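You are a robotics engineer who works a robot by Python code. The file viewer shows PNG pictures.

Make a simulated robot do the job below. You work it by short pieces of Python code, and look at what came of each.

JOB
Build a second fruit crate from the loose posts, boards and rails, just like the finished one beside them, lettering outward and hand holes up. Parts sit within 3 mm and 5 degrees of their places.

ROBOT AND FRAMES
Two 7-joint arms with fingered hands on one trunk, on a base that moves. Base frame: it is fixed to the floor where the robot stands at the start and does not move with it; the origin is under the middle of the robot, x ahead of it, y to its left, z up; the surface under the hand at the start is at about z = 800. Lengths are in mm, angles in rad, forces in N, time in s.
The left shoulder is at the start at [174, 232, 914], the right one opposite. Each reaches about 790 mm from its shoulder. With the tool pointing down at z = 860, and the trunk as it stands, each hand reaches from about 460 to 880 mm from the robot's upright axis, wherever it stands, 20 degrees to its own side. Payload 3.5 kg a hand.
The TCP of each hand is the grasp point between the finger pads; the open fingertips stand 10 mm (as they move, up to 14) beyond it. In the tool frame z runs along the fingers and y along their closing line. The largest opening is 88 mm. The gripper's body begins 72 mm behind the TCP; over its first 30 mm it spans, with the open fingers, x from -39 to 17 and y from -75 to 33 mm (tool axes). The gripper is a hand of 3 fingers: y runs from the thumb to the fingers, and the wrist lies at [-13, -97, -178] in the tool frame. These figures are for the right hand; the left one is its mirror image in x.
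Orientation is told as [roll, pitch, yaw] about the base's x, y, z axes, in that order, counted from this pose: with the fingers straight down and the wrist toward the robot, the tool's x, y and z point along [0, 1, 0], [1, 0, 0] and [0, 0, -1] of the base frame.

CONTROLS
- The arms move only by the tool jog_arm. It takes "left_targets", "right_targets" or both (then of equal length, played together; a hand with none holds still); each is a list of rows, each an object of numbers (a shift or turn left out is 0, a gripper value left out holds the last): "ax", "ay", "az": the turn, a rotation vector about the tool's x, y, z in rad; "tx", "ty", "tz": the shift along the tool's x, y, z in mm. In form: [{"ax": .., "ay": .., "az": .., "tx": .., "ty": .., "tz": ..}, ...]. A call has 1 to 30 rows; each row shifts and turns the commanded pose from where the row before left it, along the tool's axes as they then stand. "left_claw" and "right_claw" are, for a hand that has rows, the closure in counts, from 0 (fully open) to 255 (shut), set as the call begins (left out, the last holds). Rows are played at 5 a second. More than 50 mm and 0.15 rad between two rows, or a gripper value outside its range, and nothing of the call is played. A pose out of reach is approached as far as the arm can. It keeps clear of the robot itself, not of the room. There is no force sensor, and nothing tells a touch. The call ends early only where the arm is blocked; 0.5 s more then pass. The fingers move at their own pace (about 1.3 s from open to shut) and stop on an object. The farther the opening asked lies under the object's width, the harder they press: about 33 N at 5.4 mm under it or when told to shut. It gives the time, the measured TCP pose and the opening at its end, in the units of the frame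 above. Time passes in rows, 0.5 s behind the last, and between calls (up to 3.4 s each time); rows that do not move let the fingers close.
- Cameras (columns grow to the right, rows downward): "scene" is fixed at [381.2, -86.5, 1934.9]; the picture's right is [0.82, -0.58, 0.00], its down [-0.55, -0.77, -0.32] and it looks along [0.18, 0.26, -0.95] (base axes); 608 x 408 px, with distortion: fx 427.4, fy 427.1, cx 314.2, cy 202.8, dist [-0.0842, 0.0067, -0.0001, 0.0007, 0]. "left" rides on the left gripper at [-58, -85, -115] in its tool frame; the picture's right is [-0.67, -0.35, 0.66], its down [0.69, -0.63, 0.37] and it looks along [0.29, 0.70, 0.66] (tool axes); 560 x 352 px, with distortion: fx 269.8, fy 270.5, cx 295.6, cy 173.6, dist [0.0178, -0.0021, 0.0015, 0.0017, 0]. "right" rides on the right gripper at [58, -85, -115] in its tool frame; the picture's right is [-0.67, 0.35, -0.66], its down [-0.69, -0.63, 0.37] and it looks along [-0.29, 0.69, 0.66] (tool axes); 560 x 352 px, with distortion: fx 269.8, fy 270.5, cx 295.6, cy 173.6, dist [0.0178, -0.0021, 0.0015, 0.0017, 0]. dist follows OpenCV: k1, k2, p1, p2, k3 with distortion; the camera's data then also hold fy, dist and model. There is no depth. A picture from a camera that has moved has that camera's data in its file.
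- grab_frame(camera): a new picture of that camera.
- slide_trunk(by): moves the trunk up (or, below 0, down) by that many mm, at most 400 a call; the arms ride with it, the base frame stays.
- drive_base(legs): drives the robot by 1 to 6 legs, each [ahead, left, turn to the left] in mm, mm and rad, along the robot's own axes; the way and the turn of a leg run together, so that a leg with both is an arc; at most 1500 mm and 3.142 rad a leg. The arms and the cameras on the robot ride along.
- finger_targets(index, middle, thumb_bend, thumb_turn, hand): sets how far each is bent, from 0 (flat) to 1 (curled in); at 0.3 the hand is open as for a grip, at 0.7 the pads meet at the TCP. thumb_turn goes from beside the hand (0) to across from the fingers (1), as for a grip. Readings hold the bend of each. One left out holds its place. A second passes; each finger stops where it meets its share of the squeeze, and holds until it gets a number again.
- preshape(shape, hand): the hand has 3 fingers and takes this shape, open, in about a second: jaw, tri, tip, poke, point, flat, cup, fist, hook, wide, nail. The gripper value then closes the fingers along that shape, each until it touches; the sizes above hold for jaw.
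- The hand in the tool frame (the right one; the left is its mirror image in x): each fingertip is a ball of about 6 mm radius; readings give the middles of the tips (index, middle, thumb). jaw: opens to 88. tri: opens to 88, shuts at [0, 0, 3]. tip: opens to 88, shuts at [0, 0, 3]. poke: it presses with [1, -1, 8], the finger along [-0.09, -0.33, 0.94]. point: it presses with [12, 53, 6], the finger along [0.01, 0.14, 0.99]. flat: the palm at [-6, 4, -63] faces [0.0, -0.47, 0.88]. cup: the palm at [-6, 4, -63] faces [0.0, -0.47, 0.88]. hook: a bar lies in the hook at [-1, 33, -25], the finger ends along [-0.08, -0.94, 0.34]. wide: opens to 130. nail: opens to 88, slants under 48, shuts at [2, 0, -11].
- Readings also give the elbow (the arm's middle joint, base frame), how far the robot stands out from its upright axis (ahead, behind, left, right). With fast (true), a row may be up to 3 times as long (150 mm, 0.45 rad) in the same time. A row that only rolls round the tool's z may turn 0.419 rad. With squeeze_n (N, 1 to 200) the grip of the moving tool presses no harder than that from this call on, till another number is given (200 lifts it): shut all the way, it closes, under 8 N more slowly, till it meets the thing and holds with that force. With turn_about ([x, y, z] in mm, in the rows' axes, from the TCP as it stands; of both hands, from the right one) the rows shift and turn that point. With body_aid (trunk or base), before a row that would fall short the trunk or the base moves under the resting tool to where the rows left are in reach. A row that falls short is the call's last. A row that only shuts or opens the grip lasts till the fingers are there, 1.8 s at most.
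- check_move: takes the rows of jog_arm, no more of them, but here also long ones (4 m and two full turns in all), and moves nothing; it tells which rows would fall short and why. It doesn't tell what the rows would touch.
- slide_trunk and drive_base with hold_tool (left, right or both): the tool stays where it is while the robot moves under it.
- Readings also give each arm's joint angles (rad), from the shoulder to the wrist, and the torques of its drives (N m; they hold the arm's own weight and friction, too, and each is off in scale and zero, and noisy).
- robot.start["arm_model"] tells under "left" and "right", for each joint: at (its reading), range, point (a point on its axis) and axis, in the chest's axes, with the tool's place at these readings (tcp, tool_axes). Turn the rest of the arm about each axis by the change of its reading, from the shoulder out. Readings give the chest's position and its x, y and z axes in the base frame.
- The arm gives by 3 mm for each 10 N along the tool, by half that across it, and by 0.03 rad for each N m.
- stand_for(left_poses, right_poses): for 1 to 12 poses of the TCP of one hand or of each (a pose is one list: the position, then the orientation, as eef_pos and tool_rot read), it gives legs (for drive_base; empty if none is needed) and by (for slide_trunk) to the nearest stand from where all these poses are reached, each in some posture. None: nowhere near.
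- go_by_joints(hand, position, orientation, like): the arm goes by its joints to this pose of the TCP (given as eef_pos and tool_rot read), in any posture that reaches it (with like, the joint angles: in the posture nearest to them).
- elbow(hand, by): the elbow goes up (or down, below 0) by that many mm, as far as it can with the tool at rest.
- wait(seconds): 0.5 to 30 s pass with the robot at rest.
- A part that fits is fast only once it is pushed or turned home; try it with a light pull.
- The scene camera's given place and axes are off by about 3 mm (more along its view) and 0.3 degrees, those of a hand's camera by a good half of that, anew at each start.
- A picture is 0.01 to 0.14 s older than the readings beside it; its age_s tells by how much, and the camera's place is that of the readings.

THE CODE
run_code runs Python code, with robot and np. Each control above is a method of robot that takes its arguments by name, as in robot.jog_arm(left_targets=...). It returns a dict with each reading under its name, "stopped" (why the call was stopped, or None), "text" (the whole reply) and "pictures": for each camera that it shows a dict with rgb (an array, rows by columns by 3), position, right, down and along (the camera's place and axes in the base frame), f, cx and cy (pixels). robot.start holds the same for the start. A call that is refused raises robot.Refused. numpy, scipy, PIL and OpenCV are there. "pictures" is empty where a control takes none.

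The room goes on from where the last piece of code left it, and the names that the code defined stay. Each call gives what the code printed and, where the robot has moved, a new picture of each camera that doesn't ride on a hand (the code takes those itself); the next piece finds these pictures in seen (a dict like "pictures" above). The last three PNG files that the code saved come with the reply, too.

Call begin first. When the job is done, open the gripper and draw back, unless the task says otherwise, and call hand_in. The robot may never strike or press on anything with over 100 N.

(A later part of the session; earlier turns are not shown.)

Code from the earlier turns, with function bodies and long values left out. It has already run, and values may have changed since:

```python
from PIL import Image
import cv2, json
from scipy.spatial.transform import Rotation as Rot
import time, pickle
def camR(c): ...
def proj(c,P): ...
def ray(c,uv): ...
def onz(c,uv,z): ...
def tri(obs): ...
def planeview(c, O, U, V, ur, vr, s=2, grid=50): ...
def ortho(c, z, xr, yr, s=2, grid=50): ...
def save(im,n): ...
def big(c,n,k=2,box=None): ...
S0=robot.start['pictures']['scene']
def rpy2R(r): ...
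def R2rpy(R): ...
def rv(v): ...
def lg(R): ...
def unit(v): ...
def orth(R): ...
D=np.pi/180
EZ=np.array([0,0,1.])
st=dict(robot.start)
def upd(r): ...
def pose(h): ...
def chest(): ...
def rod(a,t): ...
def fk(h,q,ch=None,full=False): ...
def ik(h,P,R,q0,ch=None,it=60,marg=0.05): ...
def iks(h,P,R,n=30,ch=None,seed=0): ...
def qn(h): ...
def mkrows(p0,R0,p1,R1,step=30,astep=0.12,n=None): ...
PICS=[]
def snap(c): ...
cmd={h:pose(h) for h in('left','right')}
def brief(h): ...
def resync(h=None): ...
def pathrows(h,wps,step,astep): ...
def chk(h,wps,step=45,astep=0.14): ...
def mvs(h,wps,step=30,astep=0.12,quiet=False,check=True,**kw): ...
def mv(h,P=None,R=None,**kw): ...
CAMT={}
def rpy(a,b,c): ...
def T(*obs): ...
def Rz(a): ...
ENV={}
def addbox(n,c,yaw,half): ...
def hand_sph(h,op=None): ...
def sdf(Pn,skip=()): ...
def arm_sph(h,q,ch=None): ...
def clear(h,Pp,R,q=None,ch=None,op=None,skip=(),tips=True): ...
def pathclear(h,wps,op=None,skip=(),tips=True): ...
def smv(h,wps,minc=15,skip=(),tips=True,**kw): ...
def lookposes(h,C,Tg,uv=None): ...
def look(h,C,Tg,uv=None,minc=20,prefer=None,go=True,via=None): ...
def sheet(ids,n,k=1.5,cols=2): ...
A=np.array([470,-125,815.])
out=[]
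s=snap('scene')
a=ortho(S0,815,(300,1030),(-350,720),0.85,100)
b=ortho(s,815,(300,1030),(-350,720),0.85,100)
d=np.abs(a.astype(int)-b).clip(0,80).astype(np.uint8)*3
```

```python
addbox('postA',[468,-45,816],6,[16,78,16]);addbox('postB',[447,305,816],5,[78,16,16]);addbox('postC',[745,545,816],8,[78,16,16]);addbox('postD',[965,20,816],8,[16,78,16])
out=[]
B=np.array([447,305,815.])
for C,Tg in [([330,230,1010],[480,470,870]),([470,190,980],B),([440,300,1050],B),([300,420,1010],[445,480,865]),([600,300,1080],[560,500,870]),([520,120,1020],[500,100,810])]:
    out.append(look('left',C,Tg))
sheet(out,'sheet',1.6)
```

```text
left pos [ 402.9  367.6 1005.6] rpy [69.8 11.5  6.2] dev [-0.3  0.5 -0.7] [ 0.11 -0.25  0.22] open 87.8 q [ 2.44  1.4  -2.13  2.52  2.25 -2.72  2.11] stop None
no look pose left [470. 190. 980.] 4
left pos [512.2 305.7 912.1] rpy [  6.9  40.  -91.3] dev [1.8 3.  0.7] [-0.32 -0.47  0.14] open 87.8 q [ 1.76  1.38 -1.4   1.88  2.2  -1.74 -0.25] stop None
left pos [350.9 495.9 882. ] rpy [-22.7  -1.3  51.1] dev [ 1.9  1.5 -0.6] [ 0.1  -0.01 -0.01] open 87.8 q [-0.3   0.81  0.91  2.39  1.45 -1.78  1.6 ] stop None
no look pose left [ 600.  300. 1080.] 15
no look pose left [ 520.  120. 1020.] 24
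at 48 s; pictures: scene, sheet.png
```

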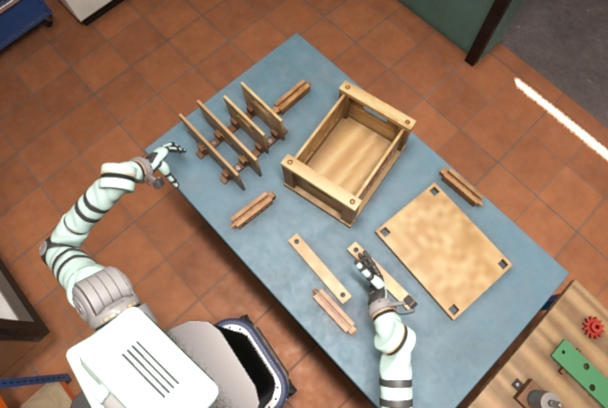

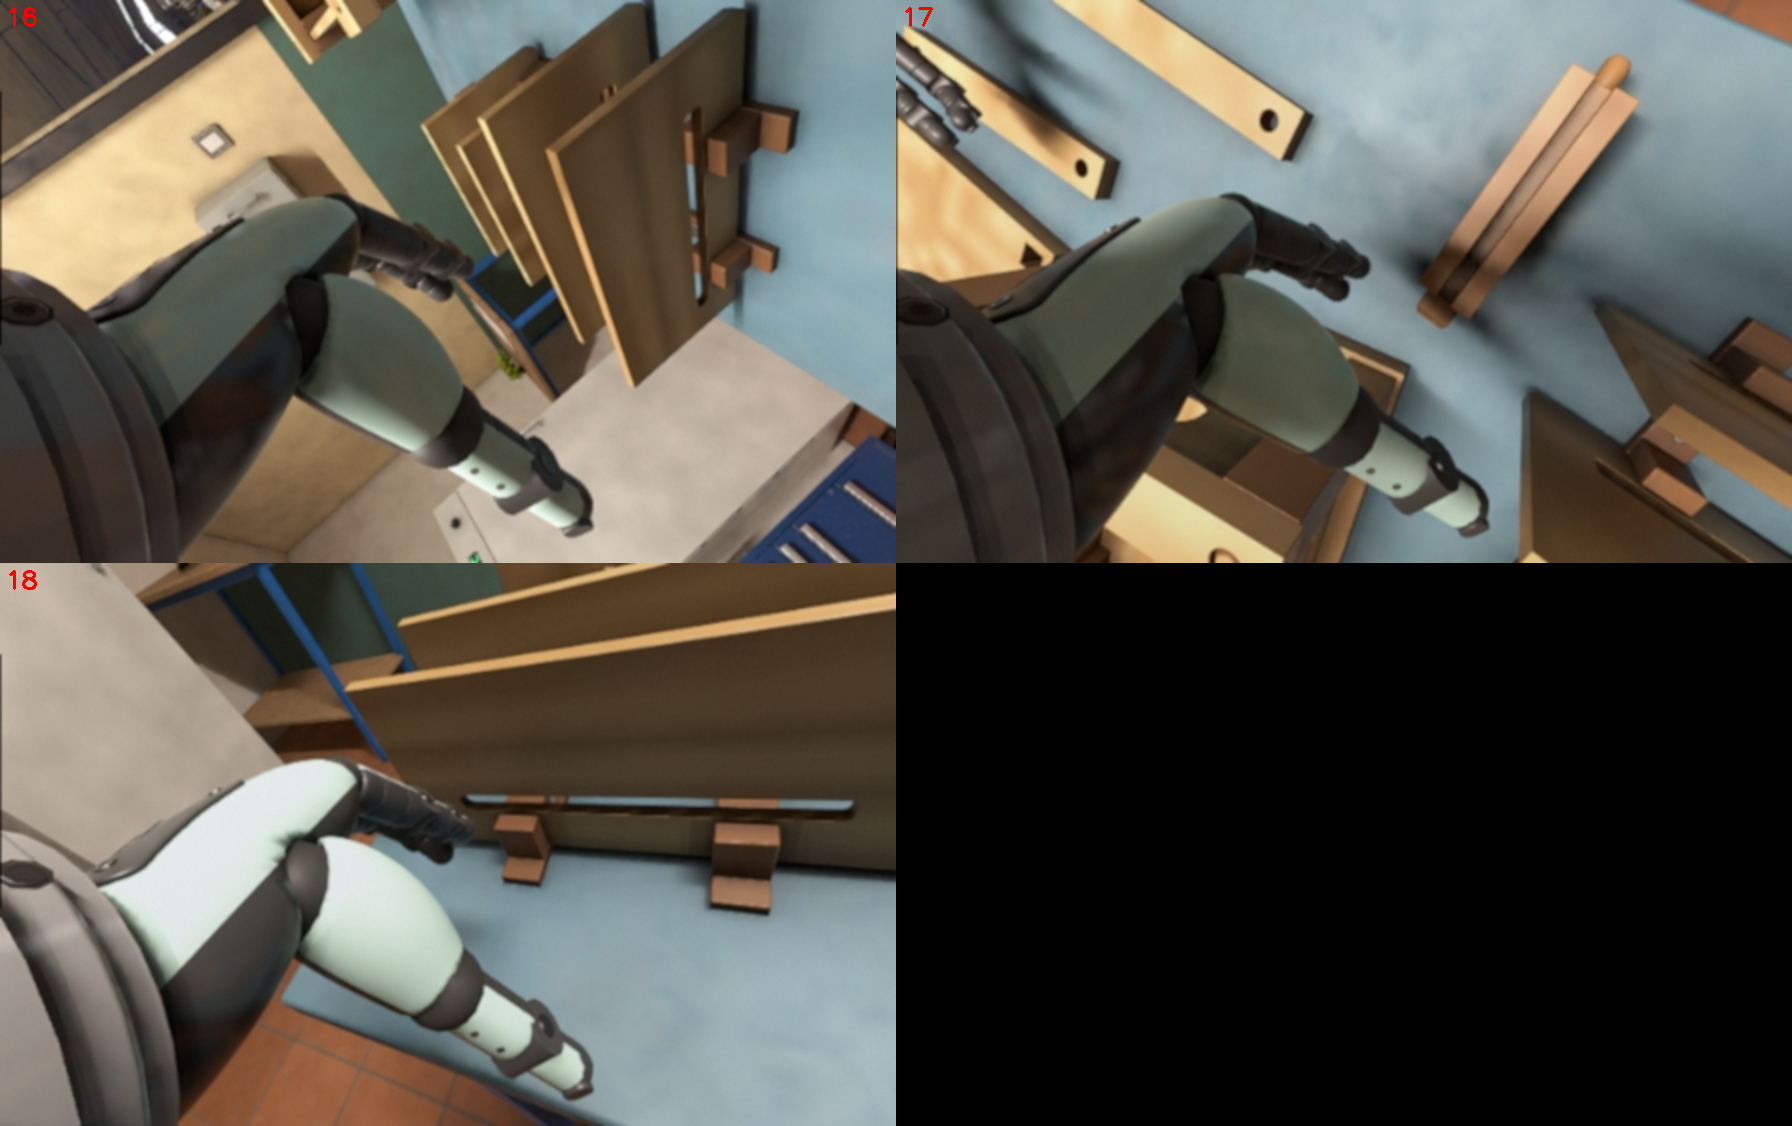

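```python
src=r'''
from scipy.ndimage import map_coordinates, gaussian_filter
PAR={};SIG={}
def setp(**k):
    for n,v in k.items():
        if isinstance(v,tuple): PAR[n]=float(v[0]);SIG[n]=v[1]
        else: PAR[n]=float(v)
def seg(a,b): return np.array([a,b],float)
def rect(x0,x1,y0,y1,z): 
    c=[(x0,y0,z),(x1,y0,z),(x1,y1,z),(x0,y1,z)];return [seg(c[i],c[(i+1)%4]) for i in range(4)]
def boxe(x0,x1,y0,y1,z0,z1): return rect(x0,x1,y0,y1,z0)+rect(x0,x1,y0,y1,z1)+[seg((x,y,z0),(x,y,z1)) for x in(x0,x1) for y in(y0,y1)]
def circ(x,y,z,r,n=16):
    a=np.linspace(0,2*np.pi,n+1);r=r*(1+(np.pi/n)**2/3);c=np.c_[x+r*np.cos(a),y+r*np.sin(a),z+0*a];return [c[i:i+2] for i in range(n)]
def m_post(p,cl=None):
    w=p['pw']/2;L=p['pL'];g=p['gw']/2;b=w-p['gd'];t=p['tw']/2;tl=p['tl'];c=p['tc'];cz=p['tcz']
    pr=[(-w,-w),(w,-w),(w,-g),(b,-g),(b,g),(w,g),(w,w),(g,w),(g,b),(-g,b),(-g,w),(-w,w)];E=[]
    for i,(x,y) in enumerate(pr):
        x2,y2=pr[(i+1)%12]
        E+=[seg((x,y,0),(x,y,L)),seg((x,y,L),(x2,y2,L))]
        if i not in(3,8):E+=[seg((x,y,0),(x2,y2,0))]
    E+=rect(-t,t,-t,t,-tl+cz)+rect(-t+c,t-c,-t+c,t-c,-tl)+[seg((x,y,0),(x,y,-tl+cz)) for x in(-t,t) for y in(-t,t)]
    r=p['pr'];a=np.arctan2(cl[1],cl[0]) if cl is not None else 0;da=np.arccos(min(0.9,r/np.hypot(cl[0],cl[1]))) if cl is not None else 1.5
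    for s in(-1,1): E.append(seg((r*np.cos(a+s*da),r*np.sin(a+s*da),L+1),(r*np.cos(a+s*da),r*np.sin(a+s*da),L+p['pl']-4)))
    B=[(-w,b,-w,b,0,L),(-w,w,-w,-g,0,L),(-w,-g,-w,w,0,L),(g,w,g,w,0,L),(-t,t,-t,t,-tl+cz,0.5),(-t+c,t-c,-t+c,t-c,-tl,0),(-r*.72,r*.72,-r*.72,r*.72,L-1,L+p['pl'])]
    return np.array(E),np.array(B)
def m_plate(p,cl=None):
    a=p['Pa']/2;b=p['Pb']/2;h=p['hw']/2;E=boxe(-a,a,-b,b,-p['Pt'],0)
    for x in(-p['sa']/2,p['sa']/2):
        for y in(-p['sb']/2,p['sb']/2):E+=rect(x-h,x+h,y-h,y+h,0)
    return np.array(E),np.array([(-a,a,-b,b,-p['Pt'],0)])
def m_rail(p,cl=None):
    a=p['Rl']/2;b=p['Rw']/2;E=boxe(-a,a,-b,b,0,p['Rt'])
    for x in(-p['sa']/2,p['sa']/2):E+=circ(x,0,p['Rt'],p['Rr'])+circ(x,0,0,p['Rr'])
    return np.array(E),np.array([(-a,a,-b,b,0,p['Rt'])])
def m_long(p,cl=None):
    B=(-p['Bt']/2,p['Bt']/2,-p['Ll']/2,p['Ll']/2,0,p['Lh']);return np.array(boxe(*B)),np.array([B])
def m_short(p,cl=None):
    B=(-p['Bt']/2,p['Bt']/2,-p['Sl']/2,p['Sl']/2,0,p['Sh']);return np.array(boxe(*B)),np.array([B])
KIND=dict(post=(m_post,'pw pL gw gd tw tl tc tcz pr pl'.split()),plate=(m_plate,'Pa Pb Pt hw sa sb'.split()),rail=(m_rail,'Rl Rw Rt sa Rr'.split()),long=(m_long,'Bt Ll Lh'.split()),short=(m_short,'Bt Sl Sh'.split()))
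OBJ={}
K6=['x','y','z','a','b','c']
def keys(n): return [n+'.'+k for k in K6]
def v6(p,n): return np.array([p.get(k,0.) for k in keys(n)])
def setobj(n,kind,t,R,sig=(5,5,5,3,3,3),hand=None,zfn=None):
    # pose = (t + dxyz, rv(dabc deg) @ R); in the tool frame if hand is given
    OBJ[n]=dict(kind=kind,t=np.array(t,float),R=np.array(R,float),hand=hand,zfn=zfn)
    for k,s in zip(keys(n),sig): PAR[k]=0.;SIG[k]=s
def opose(n,p=None):
    p=PAR if p is None else p;o=OBJ[n];v=v6(p,n);t=o['t']+v[:3]
    if o['zfn']: t[2]=o['zfn'](p)+v[2]
    return t,rv(v[3:]*D)@o['R']
WCAM=0.5
def toolpose0(q,h):
    if 'tp'+h in q: return q['tp'+h]
    p=np.array(q['st'][h+'_eef_pos'],float);R=rpy2R(q['st'][h+'_tool_rot'])
    if q['cam']==h:
        ct,cr=CAMT[h];Rc=camR(q).T@cr;pc=q['position']-Rc@ct
        p=p+(pc-p)*WCAM;R=rv(lg(Rc@R.T)*WCAM)@R
    q['tp'+h]=(p,R);return p,R
def toolpose(q,h,p=None):
    p=PAR if p is None else p
    t,R=toolpose0(q,h);v=v6(p,'T%d%s'%(q.get('grp',q['id']),h[0]));return t+v[:3],rv(v[3:]*D)@R
def cam(q,p=None):
    p=PAR if p is None else p;h=q['cam'];v=v6(p,'M'+h)
    if h=='scene': pos=S0['position']+v[:3];Rc=camR(S0)@rv(v[3:]*D).T
    else:
        t,R=toolpose(q,h,p);ct,cr=CAMT[h];pos=t+R@(ct+v[:3]);Rc=cr@rv(v[3:]*D).T@R.T
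    c=dict(q);c.update(position=pos,right=Rc[0],down=Rc[1],along=Rc[2]);return c
def wpose(n,q,p=None):
    t,R=opose(n,p);h=OBJ[n]['hand']
    if h: tt,RR=toolpose(q,h,p);return tt+RR@t,RR@R
    return t,R
def occl(Pw,C,solids):
    o=np.zeros(len(Pw),bool)
    for t,R,B in solids:
        a=(Pw-t)@R;d=(C-t)@R-a;d=np.where(np.abs(d)<1e-9,1e-9,d)
        for b in B:
            t1=(b[0::2]+0.12-a)/d;t2=(b[1::2]-0.12-a)/d
            tn=np.minimum(t1,t2).max(1);tf=np.maximum(t1,t2).min(1)
            o|=(tf>np.maximum(tn,0))&(tn<1)
    return o
HPOLY=np.array([(560,205),(505,192),(455,137),(392,119),(372,125),(368,150),(375,172),(335,190),(307,225),(305,250),(292,262),(300,285),(330,300),(352,291),(415,255),(440,285),(480,352),(560,352)])
def handmask(q):
    if 'mask' in q: return q['mask']
    m=np.zeros(q['rgb'].shape[:2],np.uint8);h=q['cam'];c=cam(q)
    def blob(Pw,r):
        z=(Pw-c['position'])@c['along']
        if z<20: return
        u=proj(c,Pw)
        if np.isfinite(u).all(): cv2.circle(m,(int(u[0]),int(u[1])),int(r*c['f']/z*np.linalg.norm(Pw-c['position'])/z)+2,1,-1)
    for g in('left','right'):
        t,R=toolpose(q,g);tips=np.array(q['st'][g+'_fingertips'],float);sx=1 if g=='right' else -1
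        roots=np.array([(10*sx,42,-48),(-12*sx,42,-48),(0,-38,-45)],float)
        for a,b in zip(tips,roots):
            for s in np.linspace(0,1,10):
                pt=a+(b-a)*s;pt[1]+=np.sign(b[1])*np.sin(s*np.pi)*5
                blob(t+R@pt,7.5+5*s)
        if g!=h:
            for s in hand_sph(g,q['st'][g+'_opening'])[6:]: blob(t+R@s[:3],s[3])
            ch=(np.array(q['st']['chest position']),orth(np.array(q['st']['chest axes']).T))
            for s in arm_sph(g,q['st'][g+'_joint angles'],ch): blob(s[:3],s[3])
    if h!='scene':
        pl=HPOLY.copy()
        if h=='left': pl[:,0]=592-pl[:,0];pl[[0,-1],0]=0
        cv2.fillPoly(m,[pl.astype(np.int32)],1)
    m[:3]=1;m[-3:]=1;m[:,:4]=1;m[:,-3:]=1
    q['mask']=m;return m
def samples(q,names,others=(),sp=4.):
    c=cam(q);C=c['position'];sol=[];mod={}
    for n in list(names)+list(others):
        t,R=wpose(n,q);E,B=KIND[OBJ[n]['kind']][0](PAR,(C-t)@R);sol.append((t,R,B));mod[n]=(t,R,E)
    out={};m=handmask(q)
    for n in names:
        t,R,E=mod[n];W=E@R.T+t;L=np.linalg.norm(W[:,1]-W[:,0],axis=1);dist=np.linalg.norm(W.mean(1)-C,axis=1)
        u=proj(c,W);Lp=np.linalg.norm(u[:,1]-u[:,0],axis=1);Lp=np.where(np.isfinite(Lp),Lp,L*c['f']/dist)
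        ns=np.clip(np.round(Lp/sp),1,80).astype(int);ei=np.repeat(np.arange(len(E)),ns);s=np.concatenate([(np.arange(k)+.5)/k for k in ns])
        Pw=W[ei,0]+(W[ei,1]-W[ei,0])*s[:,None];uv=proj(c,Pw);tg=proj(c,Pw+(W[ei,1]-W[ei,0])/L[ei,None]*0.5)-uv
        ok=np.isfinite(uv).all(1)&np.isfinite(tg).all(1);uu=np.nan_to_num(uv,nan=-5)
        ok&=(uu[:,0]>=0)&(uu[:,1]>=0)&(uu[:,0]<m.shape[1]-1)&(uu[:,1]<m.shape[0]-1)
        ok[ok]=m[np.round(uu[ok,1]).astype(int),np.round(uu[ok,0]).astype(int)]==0
        ok[ok]=~occl(Pw[ok],C,sol)
        tg=tg[ok];tg/=np.linalg.norm(tg,axis=1)[:,None]+1e-12
        out[n]=dict(ei=ei[ok],s=s[ok],uv=uv[ok],tg=tg)
    return out
def measure(q,names,others=(),rng=4,sp=4.,mind=2.6,thr=5):
    S=samples(q,names,others,sp)
    if 'f32' not in q: q['f32']=gaussian_filter(q['rgb'].astype(np.float32),(0.5,0.5,0))
    allu=np.concatenate([S[n]['uv'] for n in names]);allt=np.concatenate([S[n]['tg'] for n in names]);alle=np.concatenate([S[n]['ei']+1000*i for i,n in enumerate(names)])
    off=np.arange(-rng-1,rng+1.01,0.25);out={}
    for i,n in enumerate(names):
        s=S[n]
        if len(s['ei'])==0: continue
        nr=np.c_[-s['tg'][:,1],s['tg'][:,0]]
        d=allu[None]-s['uv'][:,None];dn=(d*nr[:,None]).sum(2);dt=(d*s['tg'][:,None]).sum(2)
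        par=(np.abs(s['tg']@allt.T)>0.93)&(alle[None]!=(s['ei']+1000*i)[:,None])&(np.abs(dt)<sp*0.75)&(np.abs(dn)>0.35)
        near=np.where(par,np.abs(dn),99).min(1)
        X=(s['uv'][:,None,None]+nr[:,None,None]*off[None,:,None,None]+s['tg'][:,None,None]*np.array([-1.,0,1])[None,None,:,None]).astype(np.float32)
        pf=np.stack([map_coordinates(q['f32'][...,k],[X[...,1],X[...,0]],order=1,mode='nearest') for k in range(3)],-1).mean(2)
        g=np.linalg.norm(pf[:,4:]-pf[:,:-4],axis=2);o=off[2:-2]
        g=gaussian_filter(g,(0,1.2))
        pk=np.zeros_like(g,bool);pk[:,1:-1]=(g[:,1:-1]>g[:,:-2])&(g[:,1:-1]>=g[:,2:])
        sc=np.where(pk&(np.abs(o)[None]<np.maximum(near[:,None]*0.6,1.5)),np.sqrt(g)*np.exp(-0.5*(o/(rng*0.7))**2),0);j=sc.argmax(1).clip(1,len(o)-2);r=np.arange(len(j))
        a,b,c_=g[r,j-1],g[r,j],g[r,j+1];dd=o[j]+0.25*0.5*(a-c_)/np.minimum(a-2*b+c_,-1e-6)
        ok=(sc.max(1)>0)&(b>thr)&(near>mind)
        if ok.sum()==0: continue
        out[n]=dict(ei=s['ei'][ok],s=s['s'][ok],nr=nr[ok],uv=(s['uv']+nr*dd[:,None])[ok],w=np.clip(b[ok]/20,0.3,1))
        cnt=np.bincount(out[n]['ei'])[out[n]['ei']];out[n]['w']*=np.minimum(1,np.sqrt(8/cnt))
    return out
def resid(q,n,m,p):
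    c=cam(q,p);t,R=wpose(n,q,p);E,B=KIND[OBJ[n]['kind']][0](p,(c['position']-t)@R)
    E=E[m['ei']];Pw=(E[:,0]+(E[:,1]-E[:,0])*m['s'][:,None])@R.T+t
    return np.nan_to_num(((proj(c,Pw)-m['uv'])*m['nr']).sum(1))
TSIG=(0.45,0.45,0.45,0.08,0.08,0.08)
def fit(views,free,rngs=(6,4,3,2,2),others=(),tfree=True,verbose=True,spx=0.35,tsig=None):
    # views: list of (pic id, [names]); free: parameter names or object names
    fr=[]
    for f in free: fr+=[f] if f in PAR else keys(f)
    if tfree:
        for i,ns in views:
            q=PICS[i]
            for h in set([q['cam']]+[OBJ[n]['hand'] for n in ns])-{None,'scene'}:
                for k,s in zip(keys('T%d%s'%(q.get('grp',i),h[0])),tsig or TSIG):
                    PAR.setdefault(k,0.);SIG[k]=s
                    if k not in fr: fr.append(k)
    fr=[k for k in fr if SIG[k]>0];ix={k:i for i,k in enumerate(fr)};mu=np.array([0. if '.' in k else PAR[k] for k in fr]);sg=np.array([SIG[k] for k in fr],float)
    for rng in rngs:
        M=[(PICS[i],n,m) for i,ns in views for n,m in measure(PICS[i],ns,[o for o in others if o not in ns],rng).items()]
        Js=[]
        for q,n,m in M:
            g=q.get('grp',q['id'])
            ks=[k for k in keys(n)+KIND[OBJ[n]['kind']][1]+['zt']+keys('M'+q['cam'])+keys('T%dl'%g)+keys('T%dr'%g) if k in ix]
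            r=resid(q,n,m,PAR);J=np.zeros((len(r),len(ks)))
            for j,k in enumerate(ks):
                PAR[k]+=0.02;J[:,j]=(resid(q,n,m,PAR)-r)/0.02;PAR[k]-=0.02
            Js.append((r,J,[ix[k] for k in ks],m['w']))
        x0=np.array([PAR[k] for k in fr]);dx=np.zeros(len(fr))
        for it in range(8):
            H=np.diag(1/sg**2);b=(mu-x0)/sg**2;sc=max(0.4,rng*0.5*0.7**it)
            for r,J,ii,w in Js:
                if not ii: continue
                e=r+J@dx[ii];ww=w**2/spx**2/(1+(e/sc)**2)
                H[np.ix_(ii,ii)]+=J.T@(J*ww[:,None]);b[ii]-=J.T@(ww*r)
            dx=np.linalg.solve(H,b)
        for k,v in zip(fr,x0+dx): PAR[k]=float(v)
    sd=dict(zip(fr,np.sqrt(np.diag(np.linalg.inv(H)))))
    if verbose:
        print(' '.join('%d/%s:n%d m%.2f'%(q['id'],n,len(m['ei']),np.median(np.abs(resid(q,n,m,PAR)))) for q,n,m in M))
    return sd
def overlay(i,names,k=3,box=None,others=(),pad=25):
    q=PICS[i];S=samples(q,names,others,2.)
    u=np.concatenate([S[n]['uv'] for n in names]);H,W=q['rgb'].shape[:2]
    if box=='auto' and len(u): box=(int(max(0,u[:,0].min()-pad)),int(max(0,u[:,1].min()-pad)),int(min(W,u[:,0].max()+pad)),int(min(H,u[:,1].max()+pad)))
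    if box is None or box=='auto': box=(0,0,W,H)
    im=cv2.resize(np.ascontiguousarray(q['rgb'][box[1]:box[3],box[0]:box[2]]),None,fx=k,fy=k,interpolation=cv2.INTER_CUBIC)
    for p in u: cv2.circle(im,tuple((((p-box[:2]+.5)*k-.5)*16).astype(int)),int(16*max(0.8,k/4)),(0,255,0),-1,cv2.LINE_AA,4)
    cv2.putText(im,str(i),(5,25),0,0.8,(255,0,0),2);return im
def tile(ims,n,cols=2):
    H=max(i.shape[0] for i in ims);W=max(i.shape[1] for i in ims)
    ims=[np.pad(i,((0,H-i.shape[0]),(0,W-i.shape[1]),(0,0))) for i in ims]
    while len(ims)%cols: ims.append(ims[0]*0)
    save(np.vstack([np.hstack(ims[i:i+cols]) for i in range(0,len(ims),cols)]),n)
def show(n,sd=None):
    t,R=opose(n);print(n,'t',t,'x',R[:,0].round(3).tolist(),'z',R[:,2].round(3).tolist(),'yaw %.2f'%np.degrees(np.arctan2(R[1,0],R[0,0])),'d',v6(PAR,n),'' if sd is None else 'sd '+str(np.array([sd.get(k,0) for k in keys(n)])))
'''
open('fitlib.py','w').write(src);exec(src)
for h in('left','right'):
    qs=[q for q in PICS if q['cam']==h];ts=[];ws=[]
    for q in qs:
        p=np.array(q['st'][h+'_eef_pos']);R=rpy2R(q['st'][h+'_tool_rot']);ts.append(R.T@(q['position']-p));ws.append(camR(q)@R)
    CAMT[h]=(np.mean(ts,0),orth(np.mean(ws,0)));print(h,CAMT[h][0],np.std(ts,0))
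setp(zt=(800,3),pw=(30,2),pL=(127,5),gw=(9.5,2),gd=(8,2),tw=(20,2),tl=(14,2),tc=(2,1),tcz=(3,1),pr=(5.5,1),pl=(15,0),
 Pa=(224,5),Pb=(305,5),Pt=(16,3),hw=(21,2),sa=(186,3),sb=(267,3),Rl=(222,5),Rw=(32,3),Rt=(12,3),Rr=(7,1),Bt=(7,2),Ll=(250,5),Lh=(122,5),Sl=(169,5),Sh=(122,5))
for c,s in(('left',(1.5,)*3+(.2,)*3),('right',(1.5,)*3+(.2,)*3),('scene',(3,3,5,.3,.3,.3))):
    for k,v in zip(keys('M'+c),s):PAR[k]=0.;SIG[k]=v
FL=(5,5,0,0,0,3)
def lying(yaw): # yaw: direction of the peg
    z=np.array([np.cos(yaw*D),np.sin(yaw*D),0]);return np.c_[np.cross(EZ,z),EZ,z]
zpost=lambda p:p['zt']+p['pw']/2
setobj('plate','plate',[808,-82,816],Rz(3.6*D),FL,zfn=lambda p:p['zt']+p['Pt'])
setobj('r1','rail',[506,67,800],Rz(95.2*D),FL,zfn=lambda p:p['zt'])
setobj('r2','rail',[628,-42,800],Rz(98.6*D),FL,zfn=lambda p:p['zt'])
setobj('A0','post',[477,-188,815],lying(96.5),FL,zfn=zpost)
setobj('A','post',[476,-103,815],lying(96.5),FL,zfn=zpost)
setobj('B','post',[507,308,815],lying(185),FL,zfn=zpost)
setobj('C','post',[683,530,815],lying(9),FL,zfn=zpost)
setobj('D','post',[957,77,815],lying(-82),FL,zfn=zpost)
tile([overlay(7,['plate','r1','r2','A0'],1.6),overlay(12,['r1','A'],1.6),overlay(17,['plate','r1','r2','B'],1.6),overlay(15,['plate','r1','r2','A','B','C','D'],2.4,(200,60,570,350))],'sheet')
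```

```text
left [ -57.5   -85.   -116.05] [0.47 0.8  0.79]
right [  57.76  -85.47 -114.96] [0.99 1.03 1.16]
at 48 s; pictures: sheet.png
```

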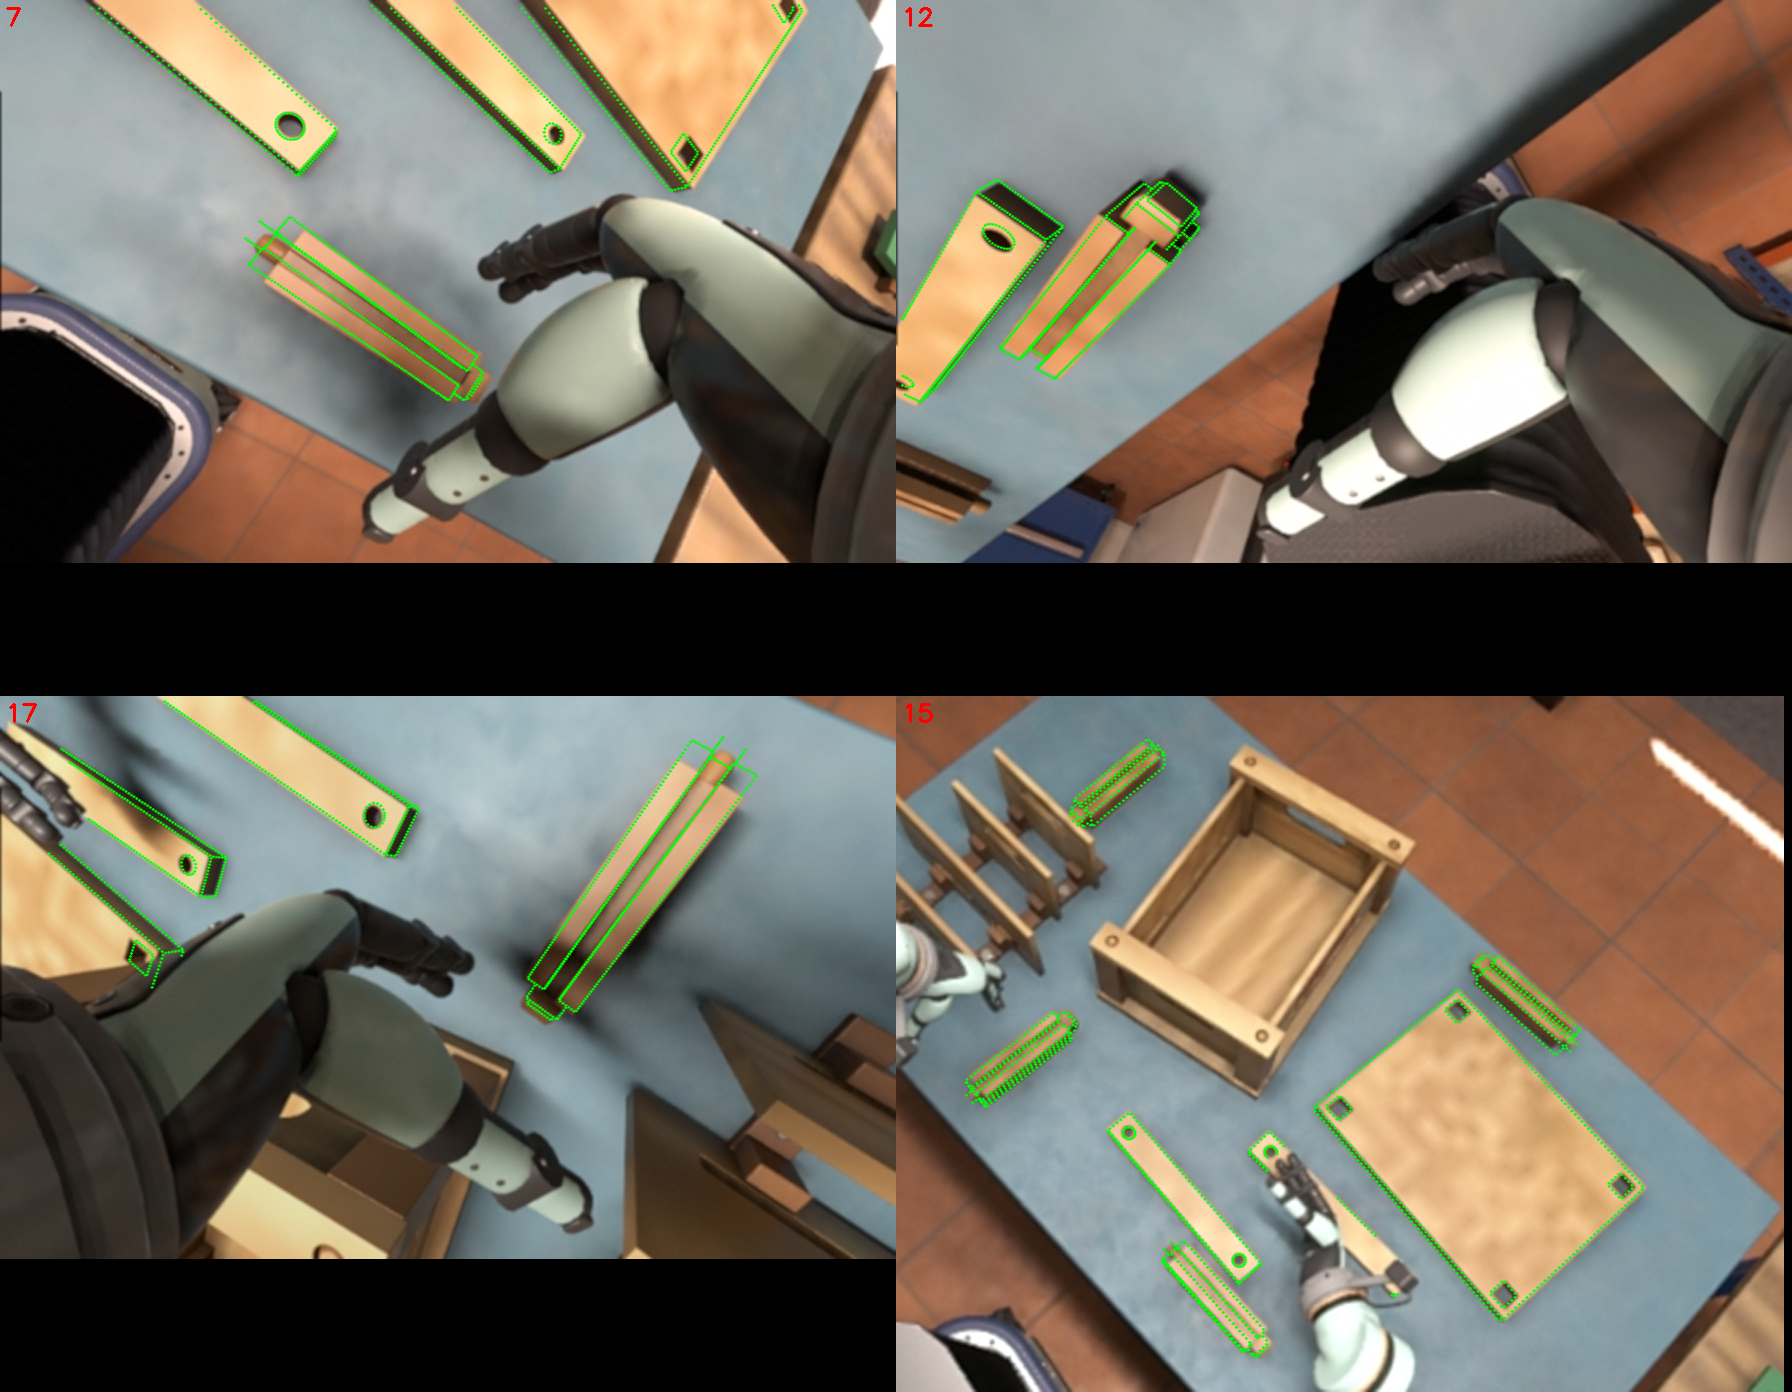

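```python
setp(pL=118);OBJ['A0']['t'][1]-=2;OBJ['B']['t'][0]+=2;OBJ['A']['t'][1]-=2
V=[(0,['plate','r1','r2','B']),(15,['plate','r1','A','B']),(1,['r1','r2','B']),(2,['plate','r1','r2','A0']),(3,['r1','r2','B']),(4,['plate','r1','r2','A0']),(5,['r1','B']),(6,['plate','r1','r2','A0']),(7,['plate','r1','r2','A0']),(8,['r1','B']),
 (9,['plate','r2','A']),(10,['A']),(11,['A']),(12,['r1','A']),(13,['r1','r2','A']),(14,['plate','r2']),(17,['r1','r2','B'])]
dims='zt pw pL gw gd tw tl tc tcz pr Pa Pb Pt hw sa sb Rl Rw Rt Rr'.split()
t0=time.time()
sd=fit(V,dims+['plate','r1','r2','A0','A','B','Mleft','Mright','Mscene'],rngs=(7,5,4,3,2,2))
print(time.time()-t0)
print({k:(round(PAR[k],2),round(float(sd[k]),2)) for k in dims})
for n in ['plate','r1','r2','A0','A','B']:show(n,sd)
for n in ['Mleft','Mright','Mscene']:print(n,v6(PAR,n),[round(float(sd[k]),2) for k in keys(n)])
for i,_ in V:
    h=PICS[i]['cam']
    if h!='scene':
        q=PICS[i];print(i,v6(PAR,'T%d%s'%(i,h[0])),toolpose0(q,h)[0]-q['st'][h+'_eef_pos'])
tile([overlay(7,['plate','r1','r2','A0'],1.6),overlay(12,['r1','A'],3,'auto'),overlay(17,['plate','r1','r2','B'],1.6),overlay(9,['plate','r2','A'],2,(0,0,440,200))],'sheet')
```

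```text
0/plate:n101 m0.05 0/r1:n63 m0.11 0/r2:n60 m0.06 0/B:n29 m0.16 15/plate:n101 m0.05 15/r1:n63 m0.11 15/A:n59 m0.38 15/B:n29 m0.15 1/r1:n68 m0.10 1/r2:n59 m0.17 1/B:n94 m0.26 2/plate:n150 m0.10 2/r1:n174 m0.15 2/r2:n143 m0.18 2/A0:n60 m0.11 3/r1:n48 m0.06 3/r2:n72 m0.17 3/B:n76 m0.17 4/plate:n151 m0.11 4/r1:n129 m0.06 4/r2:n128 m0.15 4/A0:n55 m0.21 5/r1:n38 m0.05 5/B:n63 m0.20 6/plate:n126 m0.10 6/r1:n67 m0.04 6/r2:n167 m0.12 6/A0:n157 m0.43 7/plate:n145 m0.05 7/r1:n86 m0.08 7/r2:n130 m0.11 7/A0:n137 m0.16 8/r1:n118 m0.12 8/B:n71 m0.20 9/plate:n101 m0.12 9/r2:n85 m0.13 9/A:n310 m0.21 10/A:n175 m0.22 11/A:n126 m0.26 12/r1:n100 m0.07 12/A:n188 m0.12 13/r1:n223 m0.09 13/r2:n171 m0.11 13/A:n162 m0.18 14/plate:n100 m0.09 14/r2:n55 m0.15 17/r1:n67 m0.10 17/r2:n104 m0.15 17/B:n289 m0.27
11.225810766220093
{'zt': (800.29, 0.33), 'pw': (31.53, 0.05), 'pL': (119.53, 0.13), 'gw': (9.51, 0.05), 'gd': (7.6, 0.11), 'tw': (20.06, 0.07), 'tl': (16.06, 0.06), 'tc': (1.87, 0.1), 'tcz': (3.79, 0.08), 'pr': (5.96, 0.06), 'Pa': (224.51, 0.27), 'Pb': (304.22, 0.31), 'Pt': (16.54, 0.12), 'hw': (20.2, 0.11), 'sa': (185.92, 0.16), 'sb': (266.28, 0.29), 'Rl': (221.96, 0.19), 'Rw': (31.98, 0.05), 'Rt': (12.94, 0.07), 'Rr': (6.15, 0.03)}
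plate t [807.64 -85.   816.83] x [0.998, 0.061, 0.0] z [0.0, 0.0, 1.0] yaw 3.50 d [-0.36 -3.    0.    0.    0.   -0.1 ] sd [0.42 0.32 0.   0.   0.   0.06]
r1 t [505.67  67.31 800.29] x [-0.086, 0.996, 0.0] z [0.0, 0.0, 1.0] yaw 94.95 d [-0.33  0.31  0.    0.    0.   -0.25] sd [0.24 0.24 0.   0.   0.   0.05]
r2 t [626.68 -42.91 800.29] x [-0.143, 0.99, 0.0] z [0.0, 0.0, 1.0] yaw 98.23 d [-1.32 -0.91  0.    0.    0.   -0.37] sd [0.29 0.25 0.   0.   0.   0.05]
A0 t [ 477.2  -189.3   816.05] x [-0.991, -0.137, 0.0] z [-0.137, 0.991, 0.0] yaw -172.11 d [0.2  0.7  0.   0.   0.   1.39] sd [0.3  0.3  0.   0.   0.   0.07]
A t [ 478.29 -103.28  816.05] x [-0.992, -0.13, 0.0] z [-0.13, 0.992, 0.0] yaw -172.54 d [2.29 1.72 0.   0.   0.   0.96] sd [0.26 0.25 0.   0.   0.   0.06]
B t [507.72 306.53 816.05] x [0.077, -0.997, 0.0] z [-0.997, -0.077, 0.0] yaw -85.59 d [-1.28 -1.47  0.    0.    0.   -0.59] sd [0.33 0.32 0.   0.   0.   0.06]
Mleft [-0.45  0.86 -0.31  0.2  -0.08 -0.04] [0.48, 0.44, 0.47, 0.07, 0.06, 0.06]
Mright [ 1.38  0.91  2.   -0.04 -0.03  0.09] [0.31, 0.31, 0.3, 0.04, 0.04, 0.05]
Mscene [ 1.23 -2.06 -3.09  0.09  0.08 -0.17] [1.76, 1.98, 1.09, 0.1, 0.09, 0.05]
1 [-0.3   0.31 -0.46  0.03  0.05 -0.04] [-0.4  -0.25 -0.05]
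2 [ 0.   -0.16  0.27 -0.04  0.06  0.01] [-0.52  0.28  0.38]
3 [-0.05 -0.57 -0.15 -0.07  0.05 -0.04] [ 0.07 -0.09  0.33]
4 [-0.04 -0.27  0.33 -0.08  0.04 -0.01] [-0.05  0.26  0.84]
5 [ 0.09  0.07  0.26 -0.01 -0.02  0.02] [-0.37 -0.04  0.72]
6 [-0.02 -0.01  0.47  0.04  0.04 -0.03] [ 0.33 -0.05 -0.09]
7 [-0.47 -0.18 -0.31  0.03  0.09  0.02] [ 0.14 -0.19  0.12]
8 [ 0.12  0.58 -0.24  0.05  0.02  0.04] [ 0.09 -0.1  -0.12]
9 [ 0.55 -0.21  0.05 -0.02  0.05 -0.07] [-0.31  0.44  0.21]
10 [ 0.05  0.61 -0.16  0.01 -0.09  0.01] [-0.48  0.01  0.18]
11 [-0.04  0.02  0.41  0.01  0.01 -0.01] [0.2  1.11 0.02]
12 [ 0.07  0.45  0.15 -0.15  0.06  0.04] [-1.09  0.75 -1.35]
13 [-0.09  0.13 -0.7  -0.02 -0.04  0.02] [-0.95  0.24 -0.64]
14 [ 0.61 -0.14 -0.08 -0.03 -0.   -0.04] [ 0.45 -0.14  0.1 ]
17 [-0.51 -0.54  0.19 -0.06 -0.01  0.  ] [ 0.1  -0.36 -0.18]
at 48 s; pictures: sheet.png
```

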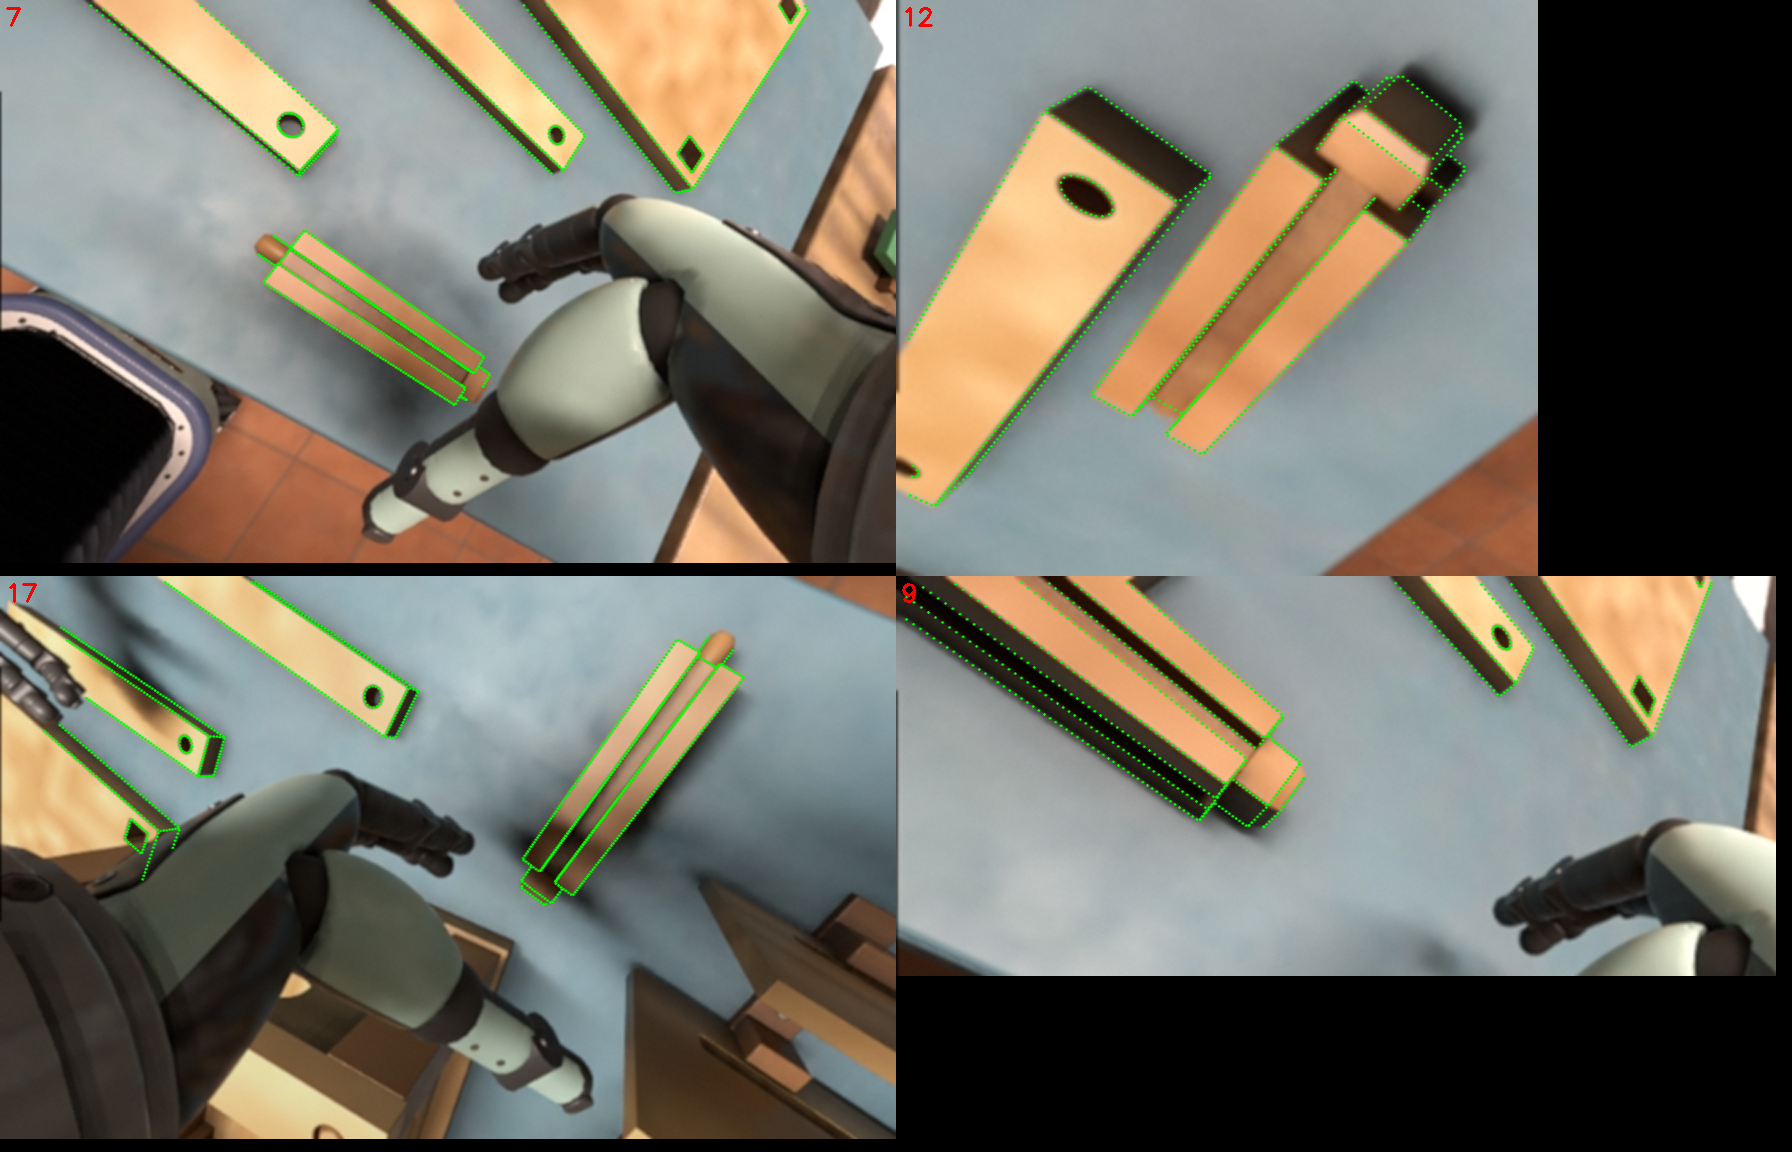

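```python
src=src.replace("q['f32']=gaussian_filter(q['rgb'].astype(np.float32),(0.5,0.5,0))","q['f32']=gaussian_filter(255*(q['rgb'].astype(np.float32)/255)**GAM,(0.5,0.5,0))")
src=src.replace("ok=(sc.max(1)>0)&(b>thr)","b=b/(GAM*np.maximum(pf[r,j+2].max(1)/255,0.01)**(1-1/GAM));ok=(sc.max(1)>0)&(b>thr)")
src=src.replace("PAR={};SIG={}\n","").replace("OBJ={}\n","")
exec(src);open('fitlib.py','w').write(src)
for GAM in(1.6,2.2):
    for q in PICS: q.pop('f32',None)
    sd=fit(V,dims+['plate','r1','r2','A0','A','B','Mleft','Mright','Mscene'],rngs=(3,2,2))
    print({k:round(PAR[k],2) for k in dims})
    for n in ['Mleft','Mright','Mscene']:print(n,v6(PAR,n))
ims=[]
for i,n in((7,'A0'),(17,'B'),(11,'A'),(10,'A'),(13,'A')):
    t,R=opose(n);im,_,_=planeview(cam(PICS[i]),t+R[:,1]*PAR['pw']/2,R[:,2],R[:,0],(-30,145),(-25,25),8);ims.append(im)
save(np.vstack(ims),'sheet')
```

```text
0/plate:n101 m0.04 0/r1:n63 m0.13 0/r2:n60 m0.07 0/B:n29 m0.19 15/plate:n101 m0.05 15/r1:n63 m0.13 15/A:n59 m0.41 15/B:n29 m0.18 1/r1:n71 m0.08 1/r2:n58 m0.11 1/B:n94 m0.16 2/plate:n150 m0.06 2/r1:n173 m0.05 2/r2:n143 m0.10 2/A0:n59 m0.09 3/r1:n45 m0.08 3/r2:n69 m0.10 3/B:n75 m0.15 4/plate:n151 m0.06 4/r1:n149 m0.05 4/r2:n128 m0.08 4/A0:n55 m0.17 5/r1:n33 m0.05 5/B:n63 m0.14 6/plate:n126 m0.06 6/r1:n67 m0.04 6/r2:n163 m0.09 6/A0:n156 m0.40 7/plate:n147 m0.05 7/r1:n89 m0.06 7/r2:n130 m0.08 7/A0:n137 m0.18 8/r1:n116 m0.05 8/B:n69 m0.14 9/plate:n101 m0.08 9/r2:n84 m0.12 9/A:n291 m0.15 10/A:n171 m0.13 11/A:n117 m0.26 12/r1:n114 m0.09 12/A:n178 m0.09 13/r1:n223 m0.08 13/r2:n171 m0.06 13/A:n160 m0.10 14/plate:n100 m0.08 14/r2:n54 m0.14 17/r1:n66 m0.04 17/r2:n99 m0.08 17/B:n289 m0.24
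{'zt': 800.12, 'pw': 31.61, 'pL': 119.55, 'gw': 9.64, 'gd': 8.03, 'tw': 19.86, 'tl': 16.02, 'tc': 1.64, 'tcz': 3.72, 'pr': 6.08, 'Pa': 224.12, 'Pb': 303.83, 'Pt': 17.1, 'hw': 20.82, 'sa': 185.86, 'sb': 266.18, 'Rl': 221.7, 'Rw': 31.82, 'Rt': 13.47, 'Rr': 6.44}
Mleft [-0.41  0.68 -0.12  0.15 -0.11 -0.06]
Mright [ 1.45  0.8   1.98 -0.05 -0.03  0.05]
Mscene [ 1.26 -2.43 -3.09  0.12  0.07 -0.15]
0/plate:n101 m0.05 0/r1:n63 m0.14 0/r2:n61 m0.08 0/B:n29 m0.19 15/plate:n101 m0.06 15/r1:n63 m0.14 15/A:n59 m0.41 15/B:n29 m0.17 1/r1:n72 m0.08 1/r2:n56 m0.09 1/B:n93 m0.12 2/plate:n151 m0.05 2/r1:n172 m0.08 2/r2:n143 m0.04 2/A0:n59 m0.09 3/r1:n44 m0.12 3/r2:n68 m0.05 3/B:n76 m0.12 4/plate:n151 m0.04 4/r1:n154 m0.10 4/r2:n127 m0.06 4/A0:n52 m0.15 5/r1:n40 m0.07 5/B:n61 m0.10 6/plate:n126 m0.05 6/r1:n72 m0.07 6/r2:n159 m0.06 6/A0:n156 m0.37 7/plate:n148 m0.04 7/r1:n89 m0.12 7/r2:n130 m0.05 7/A0:n136 m0.20 8/r1:n124 m0.06 8/B:n67 m0.10 9/plate:n101 m0.04 9/r2:n83 m0.08 9/A:n259 m0.09 10/A:n195 m0.11 11/A:n122 m0.32 12/r1:n121 m0.13 12/A:n152 m0.15 13/r1:n224 m0.11 13/r2:n171 m0.04 13/A:n160 m0.08 14/plate:n100 m0.07 14/r2:n44 m0.09 17/r1:n66 m0.04 17/r2:n98 m0.05 17/B:n289 m0.26
{'zt': 799.92, 'pw': 31.65, 'pL': 119.45, 'gw': 9.78, 'gd': 8.39, 'tw': 19.62, 'tl': 15.99, 'tc': 1.42, 'tcz': 3.65, 'pr': 6.16, 'Pa': 223.84, 'Pb': 303.62, 'Pt': 17.58, 'hw': 21.33, 'sa': 185.86, 'sb': 266.15, 'Rl': 221.53, 'Rw': 31.67, 'Rt': 13.93, 'Rr': 6.64}
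Mleft [-0.33  0.51  0.2   0.08 -0.13 -0.08]
Mright [ 1.58  0.74  1.85 -0.05 -0.05  0.02]
Mscene [ 1.05 -2.31 -2.89  0.11  0.05 -0.13]
at 48 s; pictures: sheet.png
```

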